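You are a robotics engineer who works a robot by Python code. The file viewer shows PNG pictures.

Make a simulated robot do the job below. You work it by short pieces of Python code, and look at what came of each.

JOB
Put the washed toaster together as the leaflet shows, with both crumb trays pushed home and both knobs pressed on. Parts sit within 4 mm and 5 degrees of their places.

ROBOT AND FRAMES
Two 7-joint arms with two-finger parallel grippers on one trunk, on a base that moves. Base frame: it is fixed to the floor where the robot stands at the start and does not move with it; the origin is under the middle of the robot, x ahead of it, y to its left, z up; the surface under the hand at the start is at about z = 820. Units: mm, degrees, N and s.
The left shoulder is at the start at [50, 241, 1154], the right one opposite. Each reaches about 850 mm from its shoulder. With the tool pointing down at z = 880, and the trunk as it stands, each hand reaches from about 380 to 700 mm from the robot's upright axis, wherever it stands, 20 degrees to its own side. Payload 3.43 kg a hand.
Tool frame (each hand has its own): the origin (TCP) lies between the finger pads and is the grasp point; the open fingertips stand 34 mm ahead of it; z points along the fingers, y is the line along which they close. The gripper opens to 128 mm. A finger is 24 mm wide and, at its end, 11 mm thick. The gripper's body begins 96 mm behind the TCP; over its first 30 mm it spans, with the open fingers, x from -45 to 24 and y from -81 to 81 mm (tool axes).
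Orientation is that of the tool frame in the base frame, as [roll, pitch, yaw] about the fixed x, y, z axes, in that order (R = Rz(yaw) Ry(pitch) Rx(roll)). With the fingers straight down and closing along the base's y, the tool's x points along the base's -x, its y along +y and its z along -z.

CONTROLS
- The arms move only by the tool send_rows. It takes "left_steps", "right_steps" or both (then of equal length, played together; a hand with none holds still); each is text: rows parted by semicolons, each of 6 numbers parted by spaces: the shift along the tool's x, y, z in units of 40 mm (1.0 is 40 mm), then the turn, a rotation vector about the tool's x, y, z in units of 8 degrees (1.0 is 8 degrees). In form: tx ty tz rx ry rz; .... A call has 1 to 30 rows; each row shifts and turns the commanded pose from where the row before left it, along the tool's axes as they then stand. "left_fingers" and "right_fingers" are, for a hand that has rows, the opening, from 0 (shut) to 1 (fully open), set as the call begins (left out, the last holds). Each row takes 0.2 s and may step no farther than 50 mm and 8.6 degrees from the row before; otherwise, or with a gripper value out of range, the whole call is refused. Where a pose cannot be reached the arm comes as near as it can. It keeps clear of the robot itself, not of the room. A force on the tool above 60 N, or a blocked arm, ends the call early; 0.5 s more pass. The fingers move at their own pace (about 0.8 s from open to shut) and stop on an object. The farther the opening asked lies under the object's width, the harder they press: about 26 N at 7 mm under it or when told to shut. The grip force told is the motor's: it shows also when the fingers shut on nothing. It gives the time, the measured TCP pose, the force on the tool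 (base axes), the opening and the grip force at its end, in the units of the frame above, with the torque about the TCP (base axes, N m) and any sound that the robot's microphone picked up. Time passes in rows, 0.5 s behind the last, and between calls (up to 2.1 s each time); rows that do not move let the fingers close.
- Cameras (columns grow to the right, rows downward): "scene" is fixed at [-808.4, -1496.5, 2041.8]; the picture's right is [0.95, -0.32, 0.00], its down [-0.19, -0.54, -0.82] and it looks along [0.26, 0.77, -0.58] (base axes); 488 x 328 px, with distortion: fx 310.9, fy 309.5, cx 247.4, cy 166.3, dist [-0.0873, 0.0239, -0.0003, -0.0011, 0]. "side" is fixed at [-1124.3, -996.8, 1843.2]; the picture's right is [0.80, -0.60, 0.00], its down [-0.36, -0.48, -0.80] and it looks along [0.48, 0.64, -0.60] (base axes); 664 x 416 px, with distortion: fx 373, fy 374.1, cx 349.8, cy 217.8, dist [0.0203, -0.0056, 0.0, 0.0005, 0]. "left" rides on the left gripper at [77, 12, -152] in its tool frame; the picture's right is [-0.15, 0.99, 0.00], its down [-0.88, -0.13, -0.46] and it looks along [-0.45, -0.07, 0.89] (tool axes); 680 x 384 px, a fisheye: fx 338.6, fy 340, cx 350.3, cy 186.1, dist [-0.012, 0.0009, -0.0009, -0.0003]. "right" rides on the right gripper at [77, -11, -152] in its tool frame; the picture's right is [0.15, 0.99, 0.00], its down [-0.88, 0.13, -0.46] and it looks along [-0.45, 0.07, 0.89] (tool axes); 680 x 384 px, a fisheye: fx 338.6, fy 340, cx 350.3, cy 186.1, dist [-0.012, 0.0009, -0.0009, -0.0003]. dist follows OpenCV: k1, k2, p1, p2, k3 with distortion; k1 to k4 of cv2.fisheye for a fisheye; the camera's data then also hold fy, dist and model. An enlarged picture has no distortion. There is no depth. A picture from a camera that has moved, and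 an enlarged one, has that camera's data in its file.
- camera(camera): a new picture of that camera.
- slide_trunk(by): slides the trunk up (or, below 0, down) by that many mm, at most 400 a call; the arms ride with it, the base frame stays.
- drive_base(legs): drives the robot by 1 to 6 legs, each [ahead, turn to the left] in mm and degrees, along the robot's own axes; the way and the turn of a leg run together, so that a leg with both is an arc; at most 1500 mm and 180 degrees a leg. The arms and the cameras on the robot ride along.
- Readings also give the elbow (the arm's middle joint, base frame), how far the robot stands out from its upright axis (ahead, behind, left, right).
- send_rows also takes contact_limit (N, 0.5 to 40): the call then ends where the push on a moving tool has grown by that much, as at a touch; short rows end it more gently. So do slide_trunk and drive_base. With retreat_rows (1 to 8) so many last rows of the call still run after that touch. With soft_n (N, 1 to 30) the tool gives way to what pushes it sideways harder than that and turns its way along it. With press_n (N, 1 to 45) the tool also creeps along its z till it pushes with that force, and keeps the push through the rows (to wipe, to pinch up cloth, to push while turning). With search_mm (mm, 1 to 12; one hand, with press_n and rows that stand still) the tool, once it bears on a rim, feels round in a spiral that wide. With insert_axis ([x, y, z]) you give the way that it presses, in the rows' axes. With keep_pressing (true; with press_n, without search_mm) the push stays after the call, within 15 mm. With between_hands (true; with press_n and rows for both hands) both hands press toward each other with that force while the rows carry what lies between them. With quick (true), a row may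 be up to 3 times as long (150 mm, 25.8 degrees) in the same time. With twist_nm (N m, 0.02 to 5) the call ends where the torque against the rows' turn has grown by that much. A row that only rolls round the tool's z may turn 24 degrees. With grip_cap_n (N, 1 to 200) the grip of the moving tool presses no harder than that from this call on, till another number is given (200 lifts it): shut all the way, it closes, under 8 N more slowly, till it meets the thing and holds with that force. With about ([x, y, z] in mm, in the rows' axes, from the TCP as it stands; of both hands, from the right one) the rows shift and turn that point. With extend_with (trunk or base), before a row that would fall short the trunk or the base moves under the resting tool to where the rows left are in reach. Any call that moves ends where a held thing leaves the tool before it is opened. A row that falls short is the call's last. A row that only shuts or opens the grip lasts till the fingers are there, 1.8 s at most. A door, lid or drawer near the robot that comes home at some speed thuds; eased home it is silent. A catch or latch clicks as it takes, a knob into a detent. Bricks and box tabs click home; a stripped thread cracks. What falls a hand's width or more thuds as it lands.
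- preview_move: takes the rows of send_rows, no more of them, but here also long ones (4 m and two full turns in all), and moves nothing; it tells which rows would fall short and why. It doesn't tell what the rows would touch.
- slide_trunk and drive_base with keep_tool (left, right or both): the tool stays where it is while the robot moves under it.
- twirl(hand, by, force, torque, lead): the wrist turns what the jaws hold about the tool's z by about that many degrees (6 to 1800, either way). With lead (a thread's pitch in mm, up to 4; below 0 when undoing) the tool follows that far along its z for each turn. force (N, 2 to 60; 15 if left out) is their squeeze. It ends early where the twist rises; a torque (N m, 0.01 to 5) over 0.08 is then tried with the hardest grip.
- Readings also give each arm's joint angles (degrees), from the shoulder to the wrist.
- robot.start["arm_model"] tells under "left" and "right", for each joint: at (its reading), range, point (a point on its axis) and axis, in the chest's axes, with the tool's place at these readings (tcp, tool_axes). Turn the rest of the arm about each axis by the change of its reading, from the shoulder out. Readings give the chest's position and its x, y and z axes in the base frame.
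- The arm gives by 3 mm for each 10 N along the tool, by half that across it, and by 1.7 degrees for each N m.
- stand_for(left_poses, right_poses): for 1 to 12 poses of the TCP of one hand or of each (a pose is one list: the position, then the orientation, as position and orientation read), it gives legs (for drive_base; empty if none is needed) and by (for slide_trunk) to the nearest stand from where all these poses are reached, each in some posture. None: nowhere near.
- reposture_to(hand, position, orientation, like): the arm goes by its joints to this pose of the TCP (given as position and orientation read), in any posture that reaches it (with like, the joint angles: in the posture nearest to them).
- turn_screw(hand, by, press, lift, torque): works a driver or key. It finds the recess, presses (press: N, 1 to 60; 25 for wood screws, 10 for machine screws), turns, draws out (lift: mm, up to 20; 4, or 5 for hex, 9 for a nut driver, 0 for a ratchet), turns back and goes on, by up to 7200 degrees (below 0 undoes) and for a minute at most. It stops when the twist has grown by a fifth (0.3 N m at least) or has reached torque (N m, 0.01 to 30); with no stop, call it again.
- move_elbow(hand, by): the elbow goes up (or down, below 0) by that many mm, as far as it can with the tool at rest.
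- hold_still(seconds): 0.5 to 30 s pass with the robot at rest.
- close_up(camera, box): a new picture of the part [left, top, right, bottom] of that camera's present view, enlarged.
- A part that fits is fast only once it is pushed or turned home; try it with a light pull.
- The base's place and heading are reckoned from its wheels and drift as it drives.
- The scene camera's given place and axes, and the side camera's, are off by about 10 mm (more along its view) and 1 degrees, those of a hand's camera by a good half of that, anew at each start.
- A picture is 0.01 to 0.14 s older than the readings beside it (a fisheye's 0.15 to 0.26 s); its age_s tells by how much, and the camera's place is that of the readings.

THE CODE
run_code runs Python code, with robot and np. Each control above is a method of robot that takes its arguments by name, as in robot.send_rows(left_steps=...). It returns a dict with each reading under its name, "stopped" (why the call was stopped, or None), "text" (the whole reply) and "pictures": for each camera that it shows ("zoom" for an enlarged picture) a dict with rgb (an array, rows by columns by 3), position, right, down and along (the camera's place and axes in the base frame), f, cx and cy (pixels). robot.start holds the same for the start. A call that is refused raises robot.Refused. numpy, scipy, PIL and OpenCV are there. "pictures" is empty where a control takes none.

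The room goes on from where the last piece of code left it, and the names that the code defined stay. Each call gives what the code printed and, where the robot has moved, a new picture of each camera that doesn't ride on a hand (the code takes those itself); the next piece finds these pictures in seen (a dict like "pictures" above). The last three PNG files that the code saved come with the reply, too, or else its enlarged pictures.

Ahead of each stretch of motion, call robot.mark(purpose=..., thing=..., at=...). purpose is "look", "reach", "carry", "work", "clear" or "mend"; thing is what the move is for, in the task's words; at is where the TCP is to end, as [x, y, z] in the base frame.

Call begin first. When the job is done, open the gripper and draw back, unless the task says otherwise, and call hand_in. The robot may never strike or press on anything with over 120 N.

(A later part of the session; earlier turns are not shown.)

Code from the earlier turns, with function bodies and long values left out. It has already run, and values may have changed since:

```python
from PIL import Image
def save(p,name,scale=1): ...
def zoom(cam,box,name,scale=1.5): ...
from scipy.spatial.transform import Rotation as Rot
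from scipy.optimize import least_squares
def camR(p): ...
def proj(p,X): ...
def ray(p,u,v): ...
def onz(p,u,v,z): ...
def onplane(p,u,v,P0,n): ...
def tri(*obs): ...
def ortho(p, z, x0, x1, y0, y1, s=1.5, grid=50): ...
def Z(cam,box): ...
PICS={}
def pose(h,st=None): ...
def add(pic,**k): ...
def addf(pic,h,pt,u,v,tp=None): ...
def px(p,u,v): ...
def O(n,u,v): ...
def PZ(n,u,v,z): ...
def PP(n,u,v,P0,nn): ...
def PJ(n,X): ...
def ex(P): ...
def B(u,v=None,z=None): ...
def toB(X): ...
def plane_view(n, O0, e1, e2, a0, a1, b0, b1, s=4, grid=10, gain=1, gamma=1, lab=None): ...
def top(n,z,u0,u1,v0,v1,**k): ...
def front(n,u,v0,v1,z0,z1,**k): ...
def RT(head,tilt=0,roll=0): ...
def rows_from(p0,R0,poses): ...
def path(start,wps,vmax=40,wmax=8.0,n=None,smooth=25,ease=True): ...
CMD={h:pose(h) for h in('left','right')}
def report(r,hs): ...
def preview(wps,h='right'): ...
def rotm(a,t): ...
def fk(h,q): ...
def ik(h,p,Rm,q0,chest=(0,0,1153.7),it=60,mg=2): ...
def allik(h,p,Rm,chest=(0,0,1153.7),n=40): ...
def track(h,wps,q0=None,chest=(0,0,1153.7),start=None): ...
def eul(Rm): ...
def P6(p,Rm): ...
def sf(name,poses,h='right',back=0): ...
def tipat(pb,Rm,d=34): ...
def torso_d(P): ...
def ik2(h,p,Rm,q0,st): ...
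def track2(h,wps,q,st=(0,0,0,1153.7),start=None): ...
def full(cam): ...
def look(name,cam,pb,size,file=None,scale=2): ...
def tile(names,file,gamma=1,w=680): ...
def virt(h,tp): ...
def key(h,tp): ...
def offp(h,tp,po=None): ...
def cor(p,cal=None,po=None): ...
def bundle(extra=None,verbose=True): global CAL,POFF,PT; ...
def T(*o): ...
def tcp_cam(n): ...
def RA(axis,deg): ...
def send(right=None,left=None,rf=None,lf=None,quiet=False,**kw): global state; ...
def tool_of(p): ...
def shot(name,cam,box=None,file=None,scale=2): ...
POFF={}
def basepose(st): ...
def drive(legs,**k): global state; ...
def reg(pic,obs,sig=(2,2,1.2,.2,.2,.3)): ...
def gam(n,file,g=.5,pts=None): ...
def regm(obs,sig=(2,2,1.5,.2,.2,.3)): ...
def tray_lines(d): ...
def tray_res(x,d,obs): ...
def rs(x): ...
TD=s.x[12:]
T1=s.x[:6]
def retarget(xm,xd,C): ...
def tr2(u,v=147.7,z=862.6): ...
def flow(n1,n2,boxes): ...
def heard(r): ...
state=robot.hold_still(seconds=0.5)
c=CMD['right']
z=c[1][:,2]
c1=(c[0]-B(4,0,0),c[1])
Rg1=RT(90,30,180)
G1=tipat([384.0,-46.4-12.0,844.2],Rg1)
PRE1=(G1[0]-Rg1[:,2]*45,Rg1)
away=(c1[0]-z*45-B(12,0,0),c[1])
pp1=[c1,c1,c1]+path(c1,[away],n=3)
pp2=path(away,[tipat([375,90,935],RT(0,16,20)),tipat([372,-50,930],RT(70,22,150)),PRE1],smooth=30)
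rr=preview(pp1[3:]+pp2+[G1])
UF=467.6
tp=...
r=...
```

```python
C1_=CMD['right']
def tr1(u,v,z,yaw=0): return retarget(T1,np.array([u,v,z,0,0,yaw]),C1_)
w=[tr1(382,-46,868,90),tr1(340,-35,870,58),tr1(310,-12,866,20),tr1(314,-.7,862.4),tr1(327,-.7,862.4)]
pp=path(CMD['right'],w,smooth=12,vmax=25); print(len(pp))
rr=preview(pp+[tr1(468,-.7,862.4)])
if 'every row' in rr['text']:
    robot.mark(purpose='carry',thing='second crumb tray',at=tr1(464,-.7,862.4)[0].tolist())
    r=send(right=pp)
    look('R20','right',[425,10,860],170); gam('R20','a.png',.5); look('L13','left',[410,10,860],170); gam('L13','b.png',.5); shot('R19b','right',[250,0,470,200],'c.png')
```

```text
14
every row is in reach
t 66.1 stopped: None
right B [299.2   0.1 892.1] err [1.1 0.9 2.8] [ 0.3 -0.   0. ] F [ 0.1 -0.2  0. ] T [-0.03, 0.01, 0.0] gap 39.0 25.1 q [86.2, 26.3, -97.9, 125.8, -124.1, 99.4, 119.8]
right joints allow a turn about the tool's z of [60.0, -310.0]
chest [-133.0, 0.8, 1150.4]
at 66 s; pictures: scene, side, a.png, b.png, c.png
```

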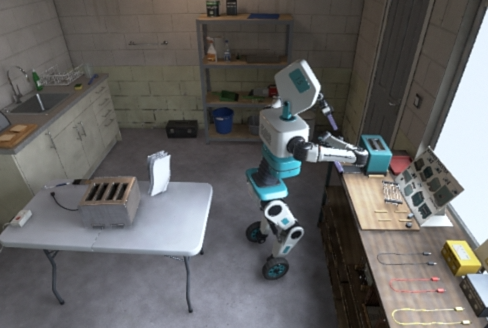

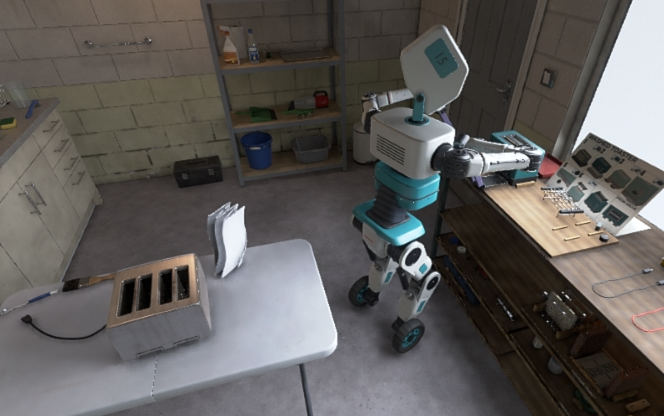

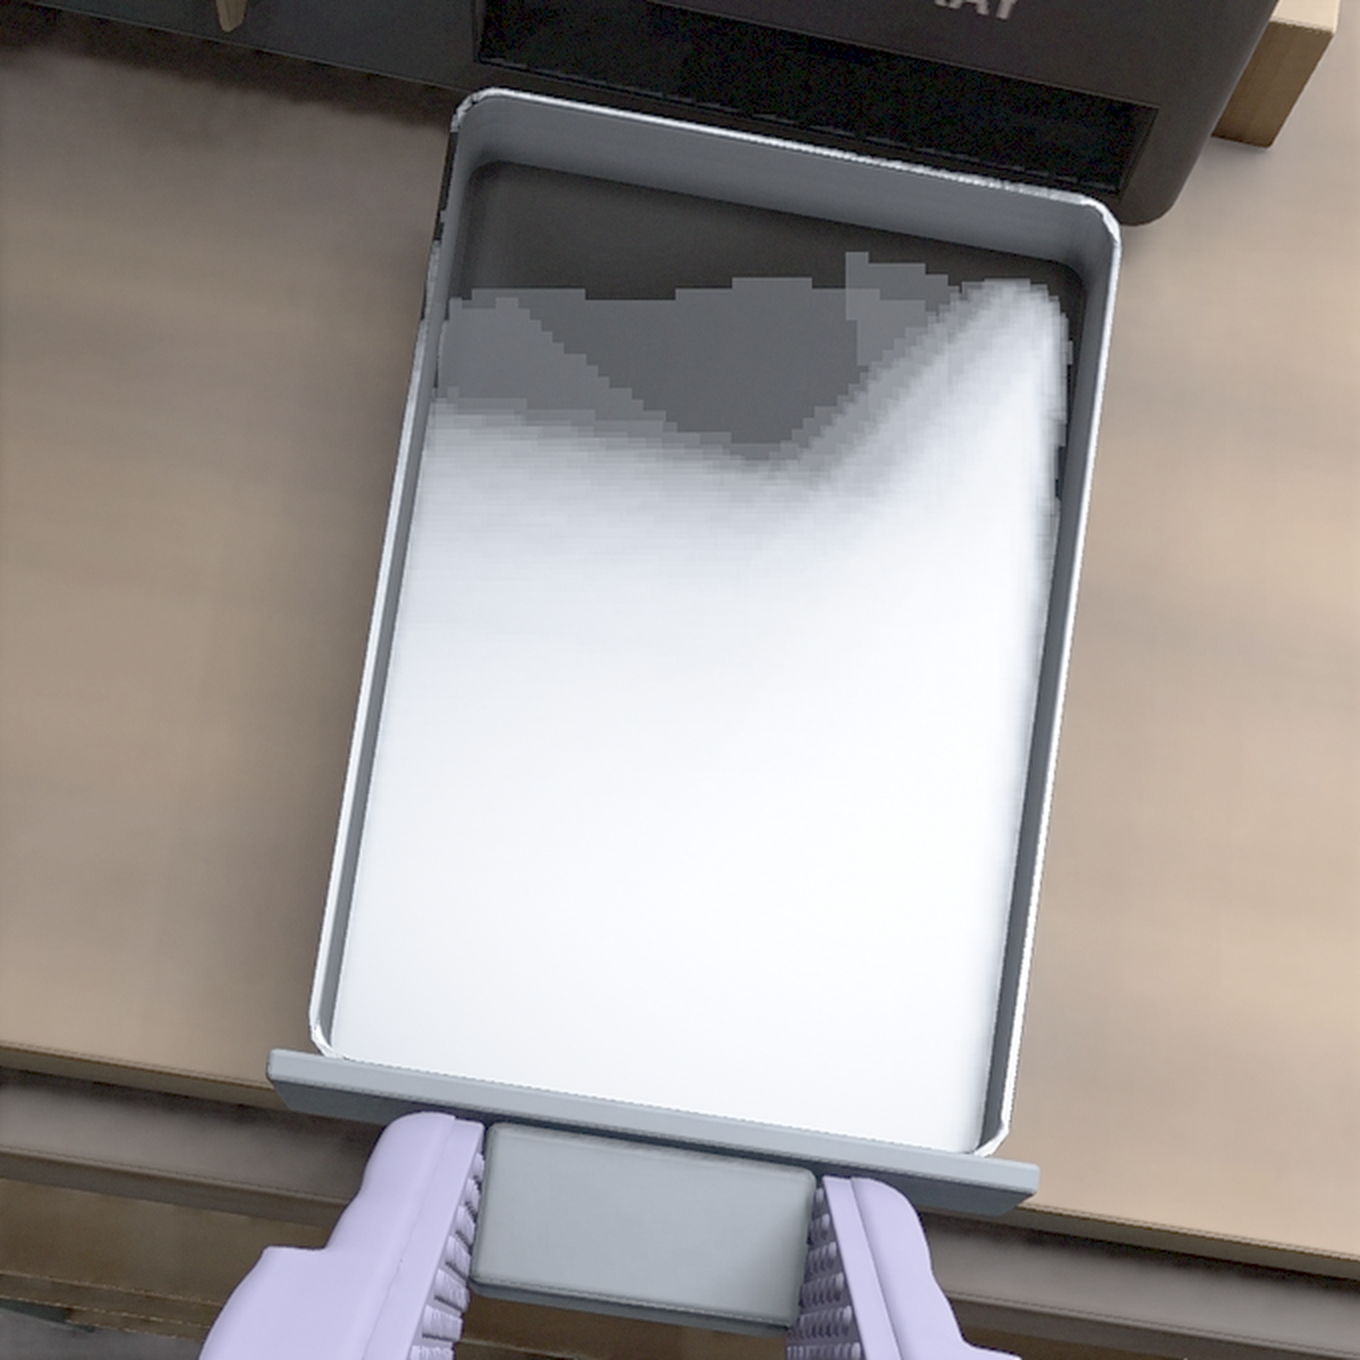

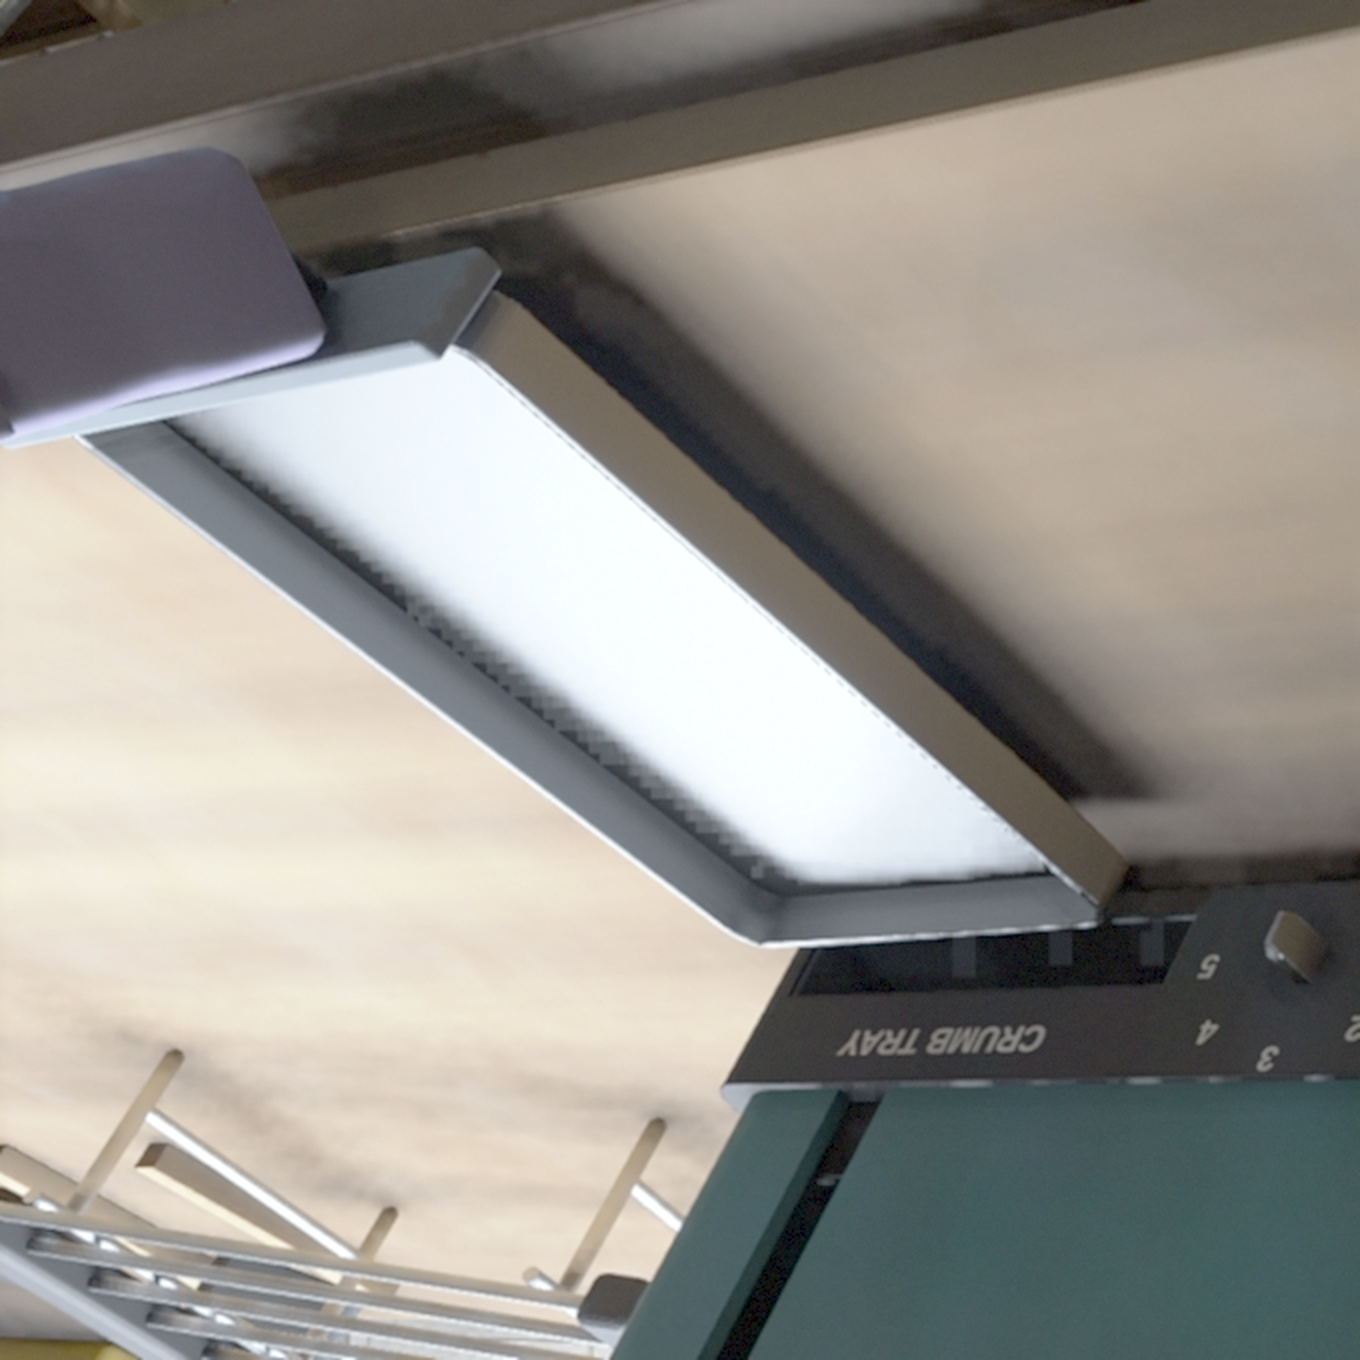

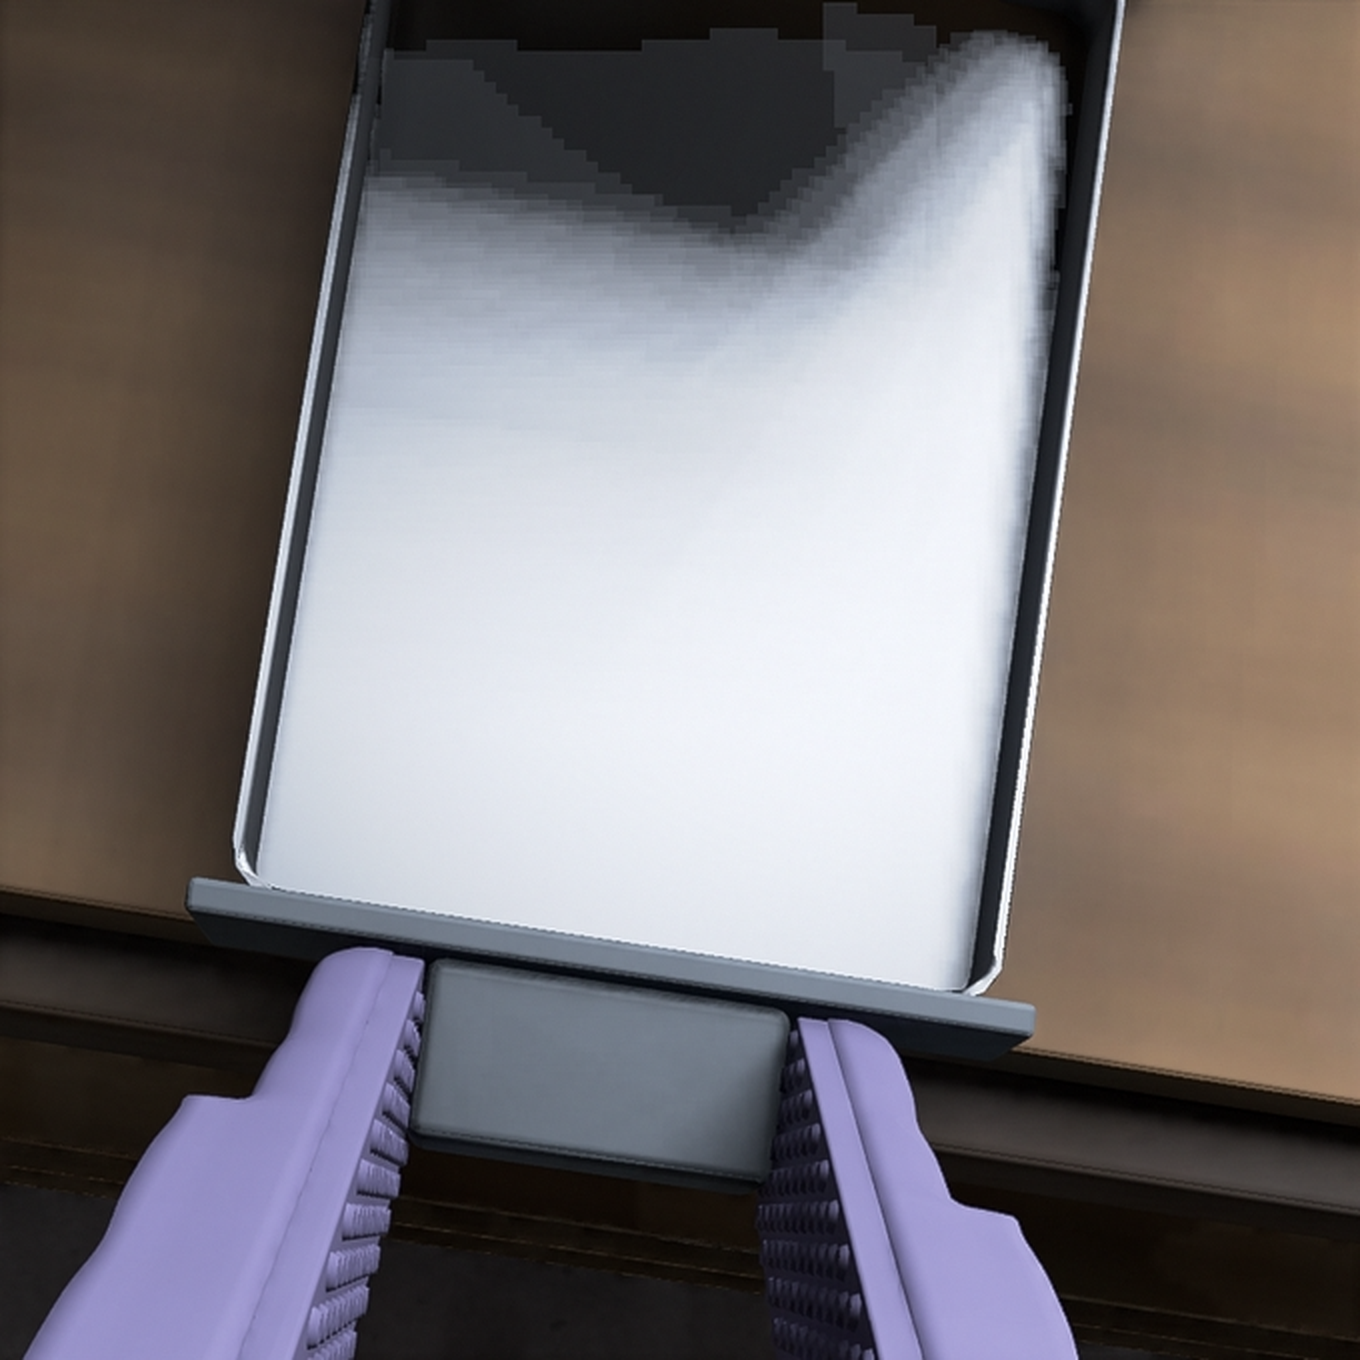

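```python
def regm(obs,sig=(2,2,1.5,.2,.2,.3)):
    p0=PICS[obs[0][0]]; k=key(p0['cam'],p0['tool'])
    for o in obs: assert np.linalg.norm(PICS[o[0]]['position']-p0['position'])<.8,o; PICS[o[0]]['tool']=p0['tool']
    def res(x):
        r=[]
        for pic,n,u,v in obs:
            q=cor(pic,None,{k:x})
            if isinstance(n,list):
                d=ray(q,*px(q,u,v)); nn=np.cross(d,B(n[1])); r.append((B(n[0])-q['position'])@nn/np.linalg.norm(nn)/.35); continue
            X=PT[n] if isinstance(n,str) else B(n); r+=list((proj(q,X)-px(q,u,v))/np.hypot(.8,.3*q['f']/np.linalg.norm(X-q['position'])))
        return np.r_[r,x/np.array(sig)]
    s=least_squares(res,np.zeros(6)); POFF[k]=s.x; print('reg off',toB(s.x[:3]),np.round(toB(s.x[3:]),2).tolist(),'rms %.2f'%np.sqrt(np.mean(s.fun[:-6]**2)),'tcp',toB(offp(p0['cam'],p0['tool'])[0]))
    return offp(p0['cam'],p0['tool'])
EDGE=[(331.3,0,836),(0,1,0)]
tp=regm([('R20',(UF,43.1,850.5),474,62),('R20',(UF,-44.8,850.5),1122,193),('R20',(UF,-44.8,864.6),1161,109),('R20',EDGE,0,1044),('R20',EDGE,1360,1256)]); print(toB(CMD['right'][0]))
regm([('L13','g2',1356,1028),('L13','g3',1268,1058),('L13','g4',1208,1032),('L13','g5',1209,967),('L13',(UF,-44.8,864.6),789,996),('L13',(UF,43.1,864.6),1165,983),('L13',EDGE,300,256),('L13',EDGE,1360,28)])
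o3=[('R20','rl',447,170),('R20','rl',311,1000),('R20','rr',1121,250),('R20','rr',1012,1110),('R20','tip',510,90),('R20','tip',1080,196),('R20','pl',265,1076),('R20','pr',1038,1192),('R20','plb',292,1110),('R20','prb',996,1215),('R20','hl',470,1280),('R20','hr',797,1323),
    ('L13','rl',480,358),('L13','rl',1085,897),('L13','bl',520,305),('L13','bl',1115,852),('L13','rr',85,448),('L13','rr',735,933),('L13','tip',790,947),('L13','tip',1075,928),('L13','pl',421,342),('L13','plb',480,247)]
s=least_squares(lambda x:tray_res(x,TD,o3),np.r_[327,0,862,0,0,0.]); T3=s.x; print(np.round(T3,2).tolist(),np.sqrt(np.mean(s.fun**2)),np.abs(s.fun).max())
```

```text
reg off [-1.5  0.4 -0.7] [-0.18, 0.06, 0.23] rms 0.74 tcp [297.9  -0.6 890.6]
[298.1  -0.7 889.3]
reg off [-0.2  0.1 -0.7] [0.03, 0.04, 0.1] rms 0.36 tcp [ 317.   339.7 1007.9]
[326.24, -0.57, 863.01, -0.22, 0.56, 0.21] 0.36723973080966726 0.8603213405781709
at 66 s; pictures: none, as the robot has not moved
```

```python
C3_=CMD['right']
def tr3(u,v=-.85,z=861.8): return retarget(T3,np.array([u,v,z,0,0,0.]),C3_)
robot.mark(purpose='work',thing='second crumb tray',at=tr3(464)[0].tolist())
pp=[tr3(u,z=862.2 if u<380 else 861.6) for u in list(np.arange(330,462,5))+[464,467,470]]; print(len(pp))
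r=send(right=pp,contact_limit=9); heard(r)
print(toB(CMD['right'][0]-tr3(464.1)[0]))
shot('R21','right',[230,0,490,210]); gam('R21','a.png',.5); look('L14','left',[460,20,860],150); gam('L14','b.png',.5)
```

```text
30
t 72.5 stopped: None
right B [436.4  -1.4 890.2] err [-5.2 -0.3  2.6] [-0.   0.1 -0. ] F [-6.6 -1.8  0.2] T [-0.0, -0.04, 0.08] gap 39.0 26.2 q [87.0, 32.2, -97.3, 104.2, -124.8, 84.5, 96.7]
right joints allow a turn about the tool's z of [110.0, -280.0]
chest [-132.4, -1.0, 1154.1]
   extra: []
[ 5.9  0.  -0.2]
at 73 s; pictures: scene, side, a.png, b.png
```

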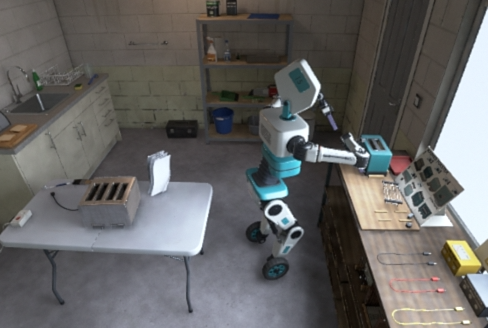

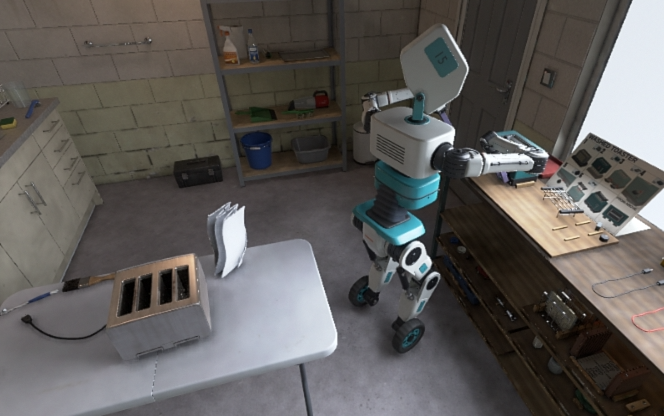

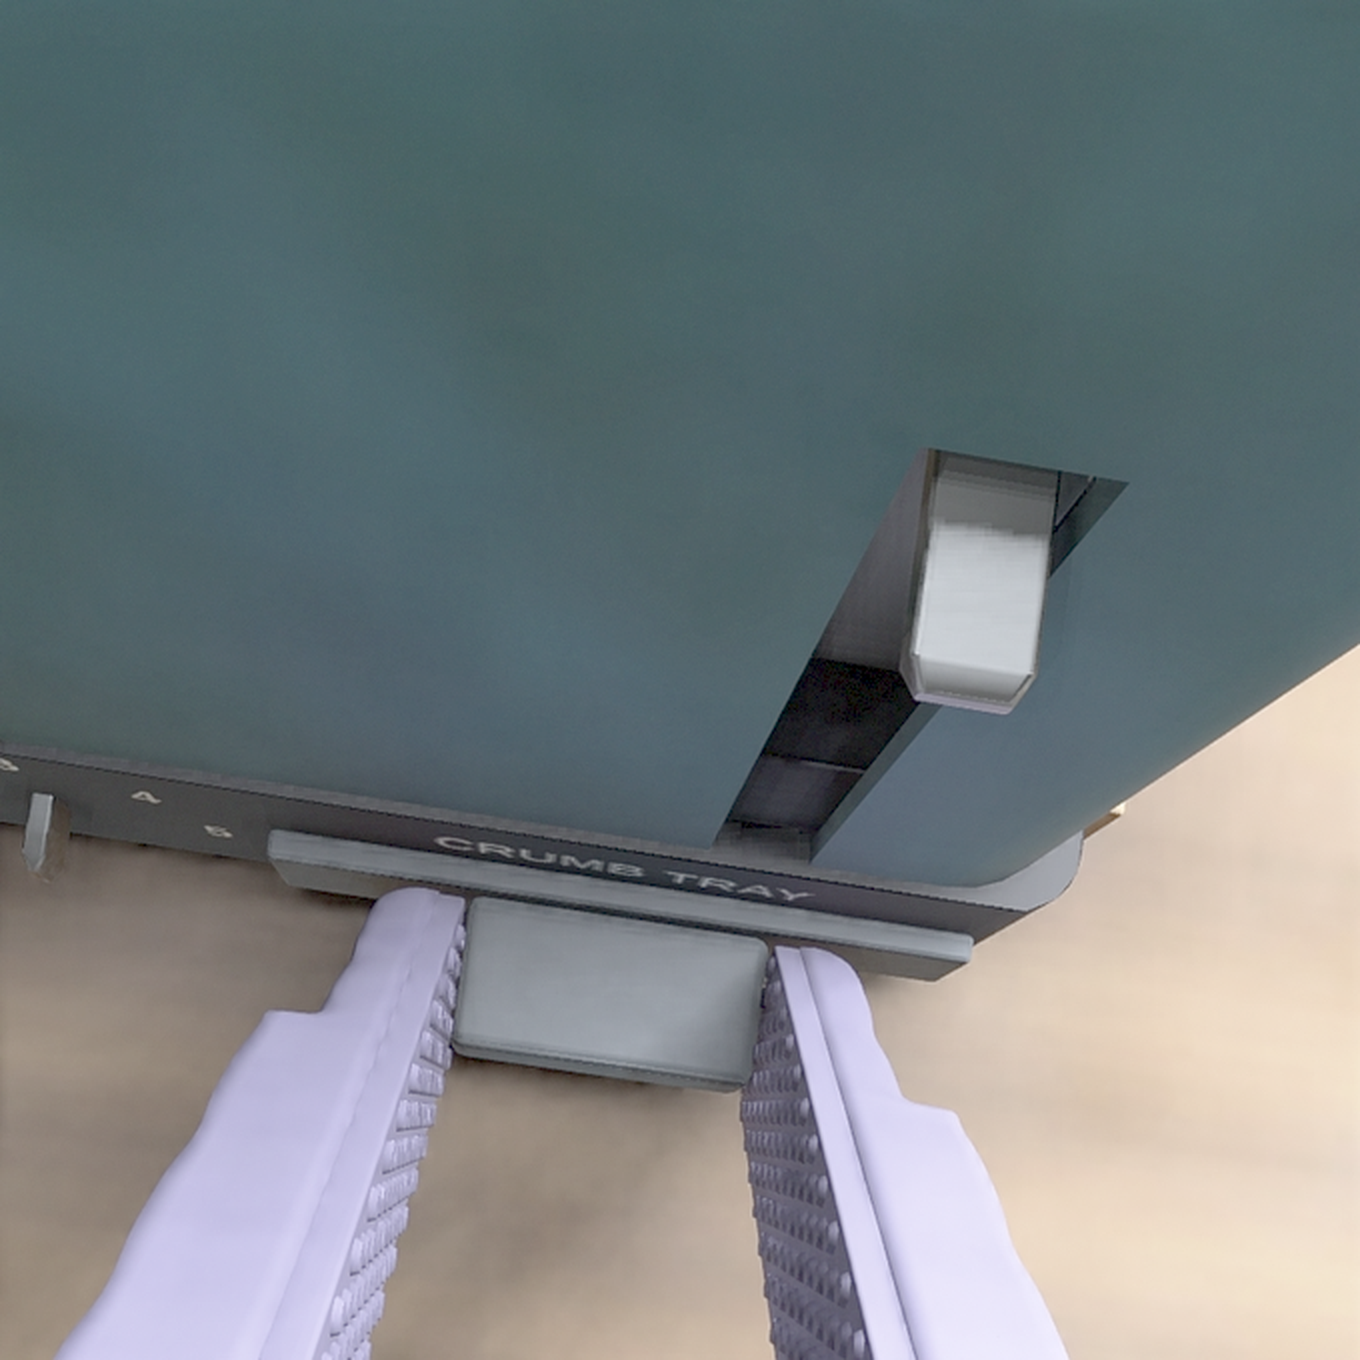

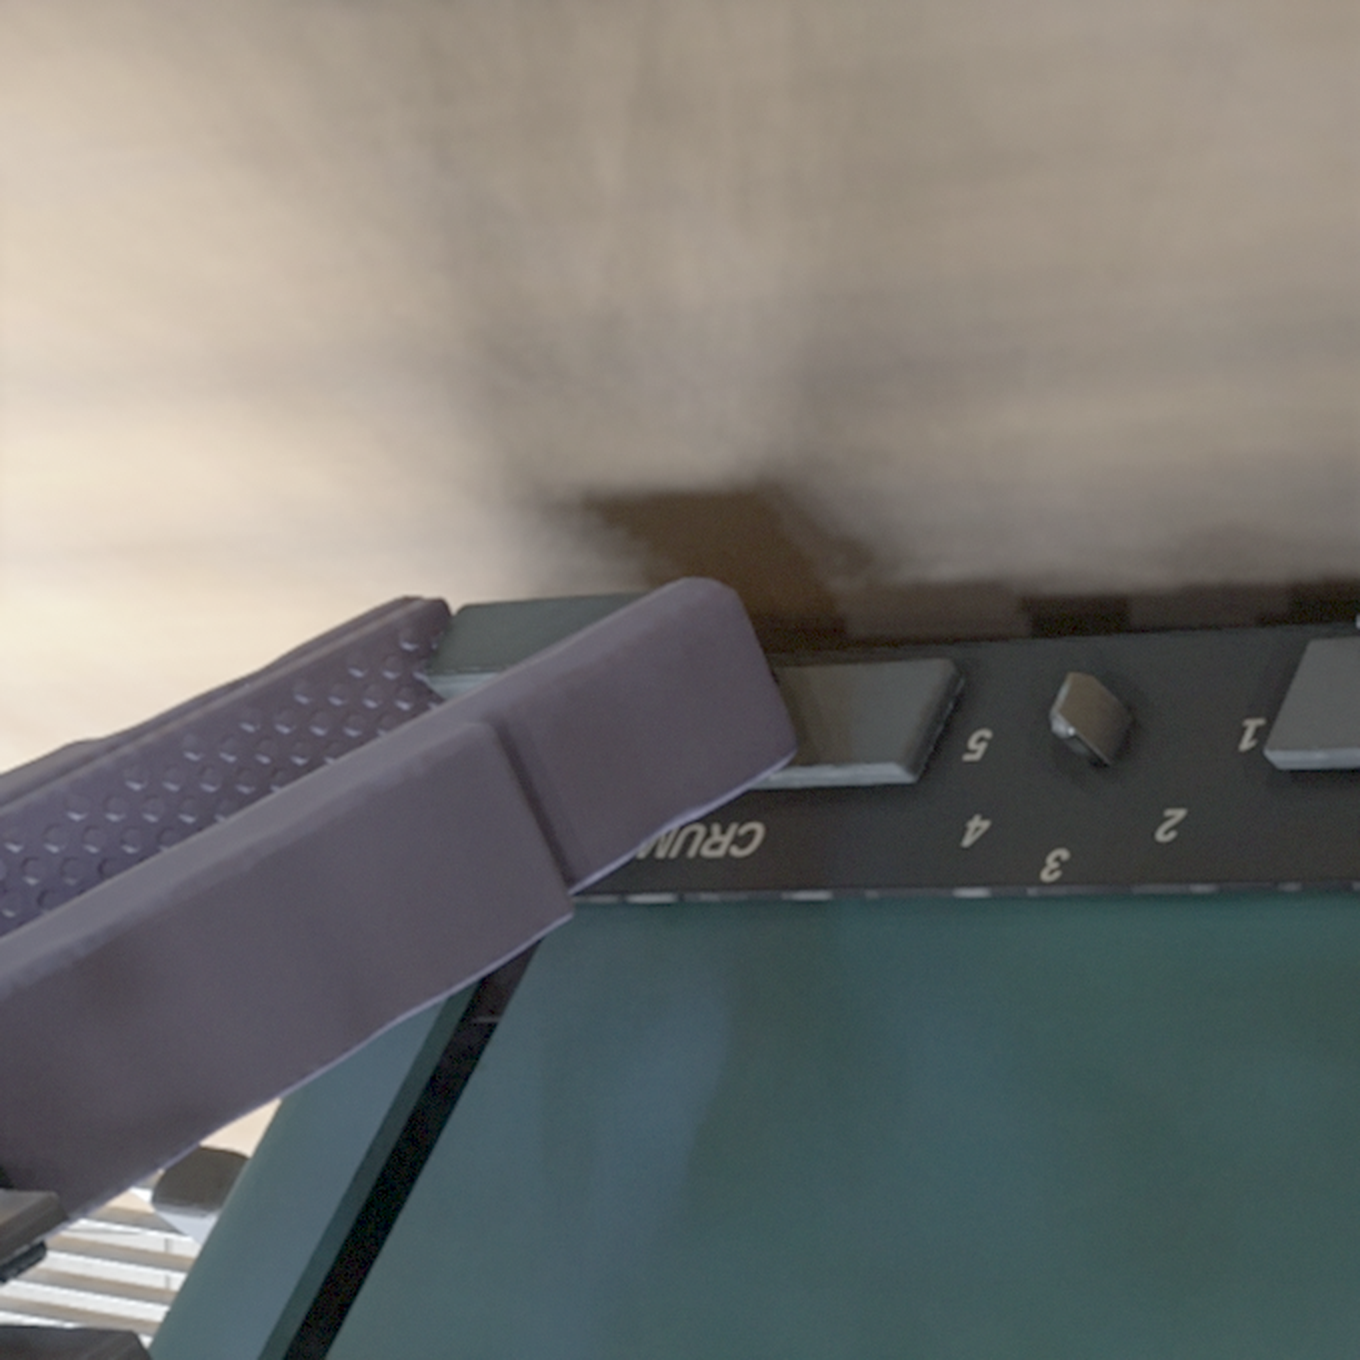

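```python
# knob top face: virtual corners in R10 and S6
print([T(('R10',)+a,('S6',)+b) for a,b in [((160,305),(612,165)),((282,238),(740,198)),((452,605),(680,325)),((340,662),(558,280))]])
ims=[top('R10',z,595,650,-455,-395,s=9,grid=5,lab=10,gamma=.8) for z in (864,)]+[top('S6',864,595,650,-455,-395,s=9,grid=5,lab=10,gamma=.8),top('R12',854.4,570,620,-522,-472,s=10,grid=5,lab=10,gamma=.6)]
im=Image.new('RGB',(sum(i.width for i in ims),max(i.height for i in ims))); x=0
for i in ims: im.paste(i,(x,0)); x+=i.width
im.save('a.png')
regm([('R21','g4',146,798),('R21','g5',218,832),('R21','g3',7,765),('R21',(464.1,45.1,867.2),268,853),('R21',(464.1,-46.9,867.2),970,962)])
print('blade tip',T(('R21',961,705),('R18',229,280),('L11',898-600,289),('S9',1492-1200,189)))
print('slot top corners',T(('R21',927,448),('R18',392,183),('L11',943-600,355),('S9',1517-1200,156)),T(('R21',1129,483),('R18',383,282),('L11',903-600,352),('S9',1534-1200,169)))
```

```text
[(array([ 634.8, -416.6,  859.2]), [0.4, 0.4]), (array([ 643.1, -429.1,  861.3]), [0.1, 0.1]), (array([ 615.3, -448.2,  859.8]), [0.0, 0.0]), (array([ 606.7, -436.6,  860. ]), [0.7, 0.7])]
reg off [-2.8  0.7 -0.9] [-0.03, 0.03, -0.13] rms 1.49 tcp [435.9  -1.5 887.7]
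blade tip (array([458.7, -16.5, 967.7]), [0.6, 0.8, 0.6, 0.8])
slot top corners (array([469.6, -10.3, 976.6]), [0.3, 0.4, 0.5, 0.7]) (array([469.2, -21.6, 976.9]), [0.3, 0.3, 0.6, 0.5])
at 73 s; pictures: a.png
```

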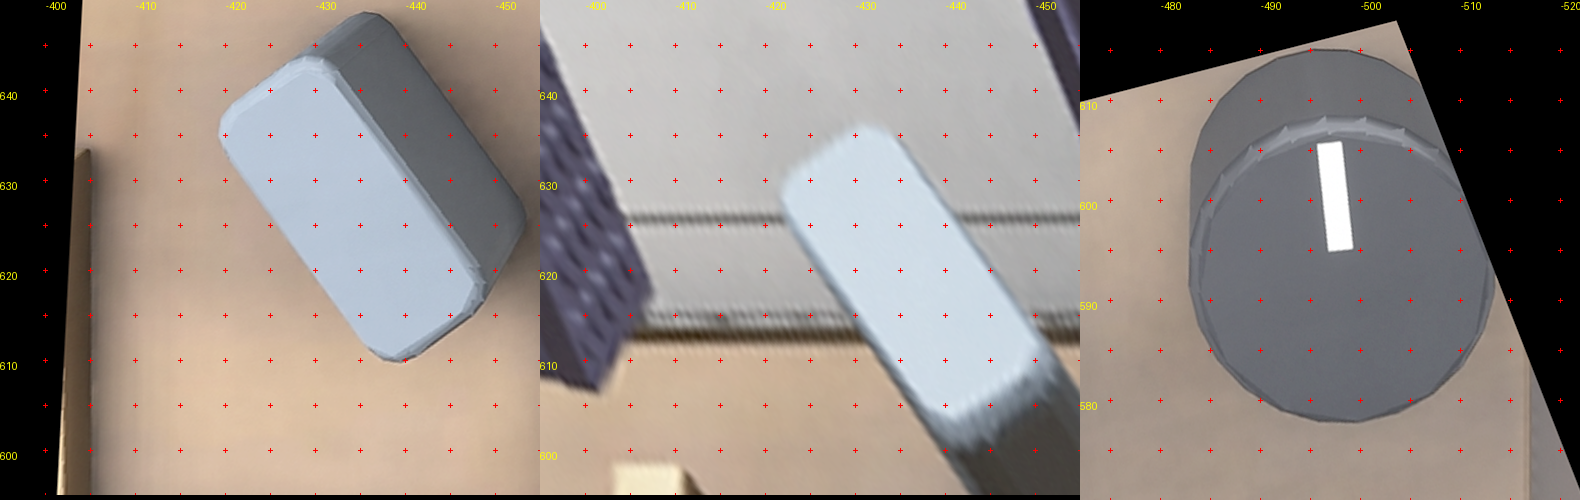

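```python
print('leaflet corner',T(('R2',427,1189),('S6',1090,622),('C1',1127,888)),'top-left',T(('C1',1214,65),('S2',996,546)),'bl',T(('C1',840,408),('R3',938,776)))
A_=35
KC=np.array([625.0,-432.6,860.2]); KA=35.5
def knob_grasp(KC,KA):
    s=np.array([np.cos(np.radians(KA+90)),np.sin(np.radians(KA+90)),0]); return tipat(KC-2*s-[0,0,12],RT(KA-90,A_))
GK=knob_grasp(KC,KA); PREK=(GK[0]-GK[1][:,2]*45,GK[1])
RK=RT(0,90-A_,180)
c=CMD['right']; c1=(c[0]-B(4,0,0),c[1]); away=(c1[0]-c[1][:,2]*40-B(14,0,0),c[1])
wk=[tipat([400,-120,925],RT(-10,25,150)),tipat([500,-300,935],RT(-45,28,50)),PREK]
wi=[(GK[0]+B(-15,10,70),GK[1]),tipat([480,-280,960],RT(-30,30,70)),tipat([410,-110,968],RT(0,45,160)),tipat([425,-16.5,966],RK),tipat([457,-16.5,966],RK)]
track2('right',[c,away]+wk+[GK]+wi,state['right_joint angles'],st=(-131,0,0,1153.7))
preview([away]+wk+[GK]+wi);
```

```text
leaflet corner (array([ 672.6, -480.6,  820. ]), [0.5, 0.3, 0.6]) top-left (array([ 818.4,  -59. , 1085.1]), [0.1, 0.1]) bl (array([665.9, -62.7, 825.4]), [0.7, 0.7])
[442.  -1. 888.] [  87.   32.  -97.  104. -125.   84.   97.] err 0 torso 194 margin 31 elbowB [ 315. -299. 1136.]
[403.  -1. 922.] [  90.   32.  -95.  112. -122.   91.  101.] err 0 torso 195 margin 24 elbowB [ 315. -299. 1152.]
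[ 386. -118.  956.] [  97.   52.  -95.  125. -110.   94.   72.] err 0 torso 206 margin 19 elbowB [ 281. -401. 1178.]
[ 489. -289.  965.] [ 104.   65. -104.  105. -112.   94.  -26.] err 0 torso 232 margin 20 elbowB [ 240. -458. 1186.]
[ 600. -397.  913.] [  98.   58. -113.   72. -117.   78.  -84.] err 0 torso 236 margin 24 elbowB [ 264. -429. 1172.]
[ 615. -418.  876.] [  93.   56. -113.   64. -116.   71.  -87.] err 0 torso 233 margin 34 elbowB [ 271. -420. 1156.]
[ 600. -408.  946.] [ 102.   60. -112.   73. -116.   81.  -88.] err 0 torso 236 margin 34 elbowB [ 258. -437. 1182.]
[ 465. -272.  989.] [ 107.   70. -102.  115. -113.   94.  -16.] err 0 torso 244 margin 21 elbowB [ 221. -478. 1187.]
[ 386. -110.  992.] [  97.   53.  -96.  138. -131.   98.   83.] err 0 torso 179 margin 6 elbowB [ 279. -404. 1176.]
[397. -17. 986.] [  97.   30. -104.  127. -140.  104.  115.] err 0 torso 186 margin 10 elbowB [ 315. -289. 1183.]
[429. -17. 986.] [  98.   32. -105.  122. -141.   98.  112.] err 0 torso 194 margin 17 elbowB [ 314. -299. 1187.]
every row is in reach
at 73 s; pictures: scene, side
```

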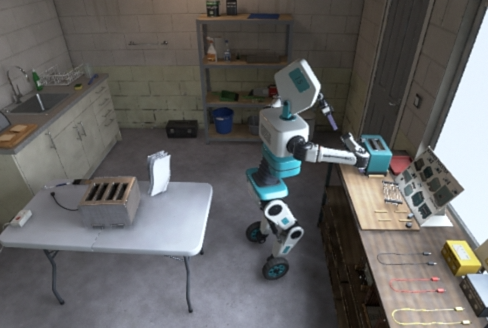

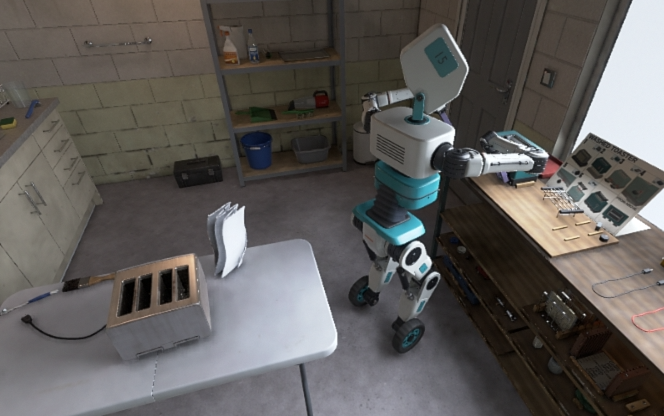

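```python
pp1=[c1,c1,c1]+path(c1,[away],n=3)
robot.mark(purpose='clear',thing='second crumb tray',at=away[0].tolist())
r=send(right=pp1,rf=50)
if not r['stopped']:
    robot.mark(purpose='reach',thing='lever knob',at=GK[0].tolist())
    pp2=path(away,wk,smooth=35,wmax=8.3); print(len(pp2))
    r=send(right=pp2)
    look('R22','right',[610,-435,850],130); gam('R22','a.png',.7); look('L15','left',[460,72,860],260); gam('L15','b.png',.5)
```

```text
t 74.1 stopped: None
right B [403.1  -3.5 922.5] err [-0.3 -2.4  0.4] [0.1 0.  0. ] F [ 0.4 -0.6  0.1] T [-0.01, 0.03, -0.01] gap 50.0 0.0 q [91.3, 32.6, -96.0, 111.9, -120.7, 90.1, 101.2]
right joints allow a turn about the tool's z of [90.0, -280.0]
chest [-132.0, -0.4, 1151.2]
19
t 78.4 stopped: None
right B [ 596.8 -397.5  915.2] err [-3.1 -0.2  2.3] [-0.1  0.5  0.1] F [-0.3  0.3 -0.3] T [-0.06, -0.02, 0.01] gap 50.0 0.0 q [97.8, 58.0, -111.1, 72.2, -117.0, 78.7, -85.3]
right joints allow a turn about the tool's z of [260.0, -90.0]
chest [-131.8, -0.6, 1153.2]
at 78 s; pictures: scene, side, a.png, b.png
```

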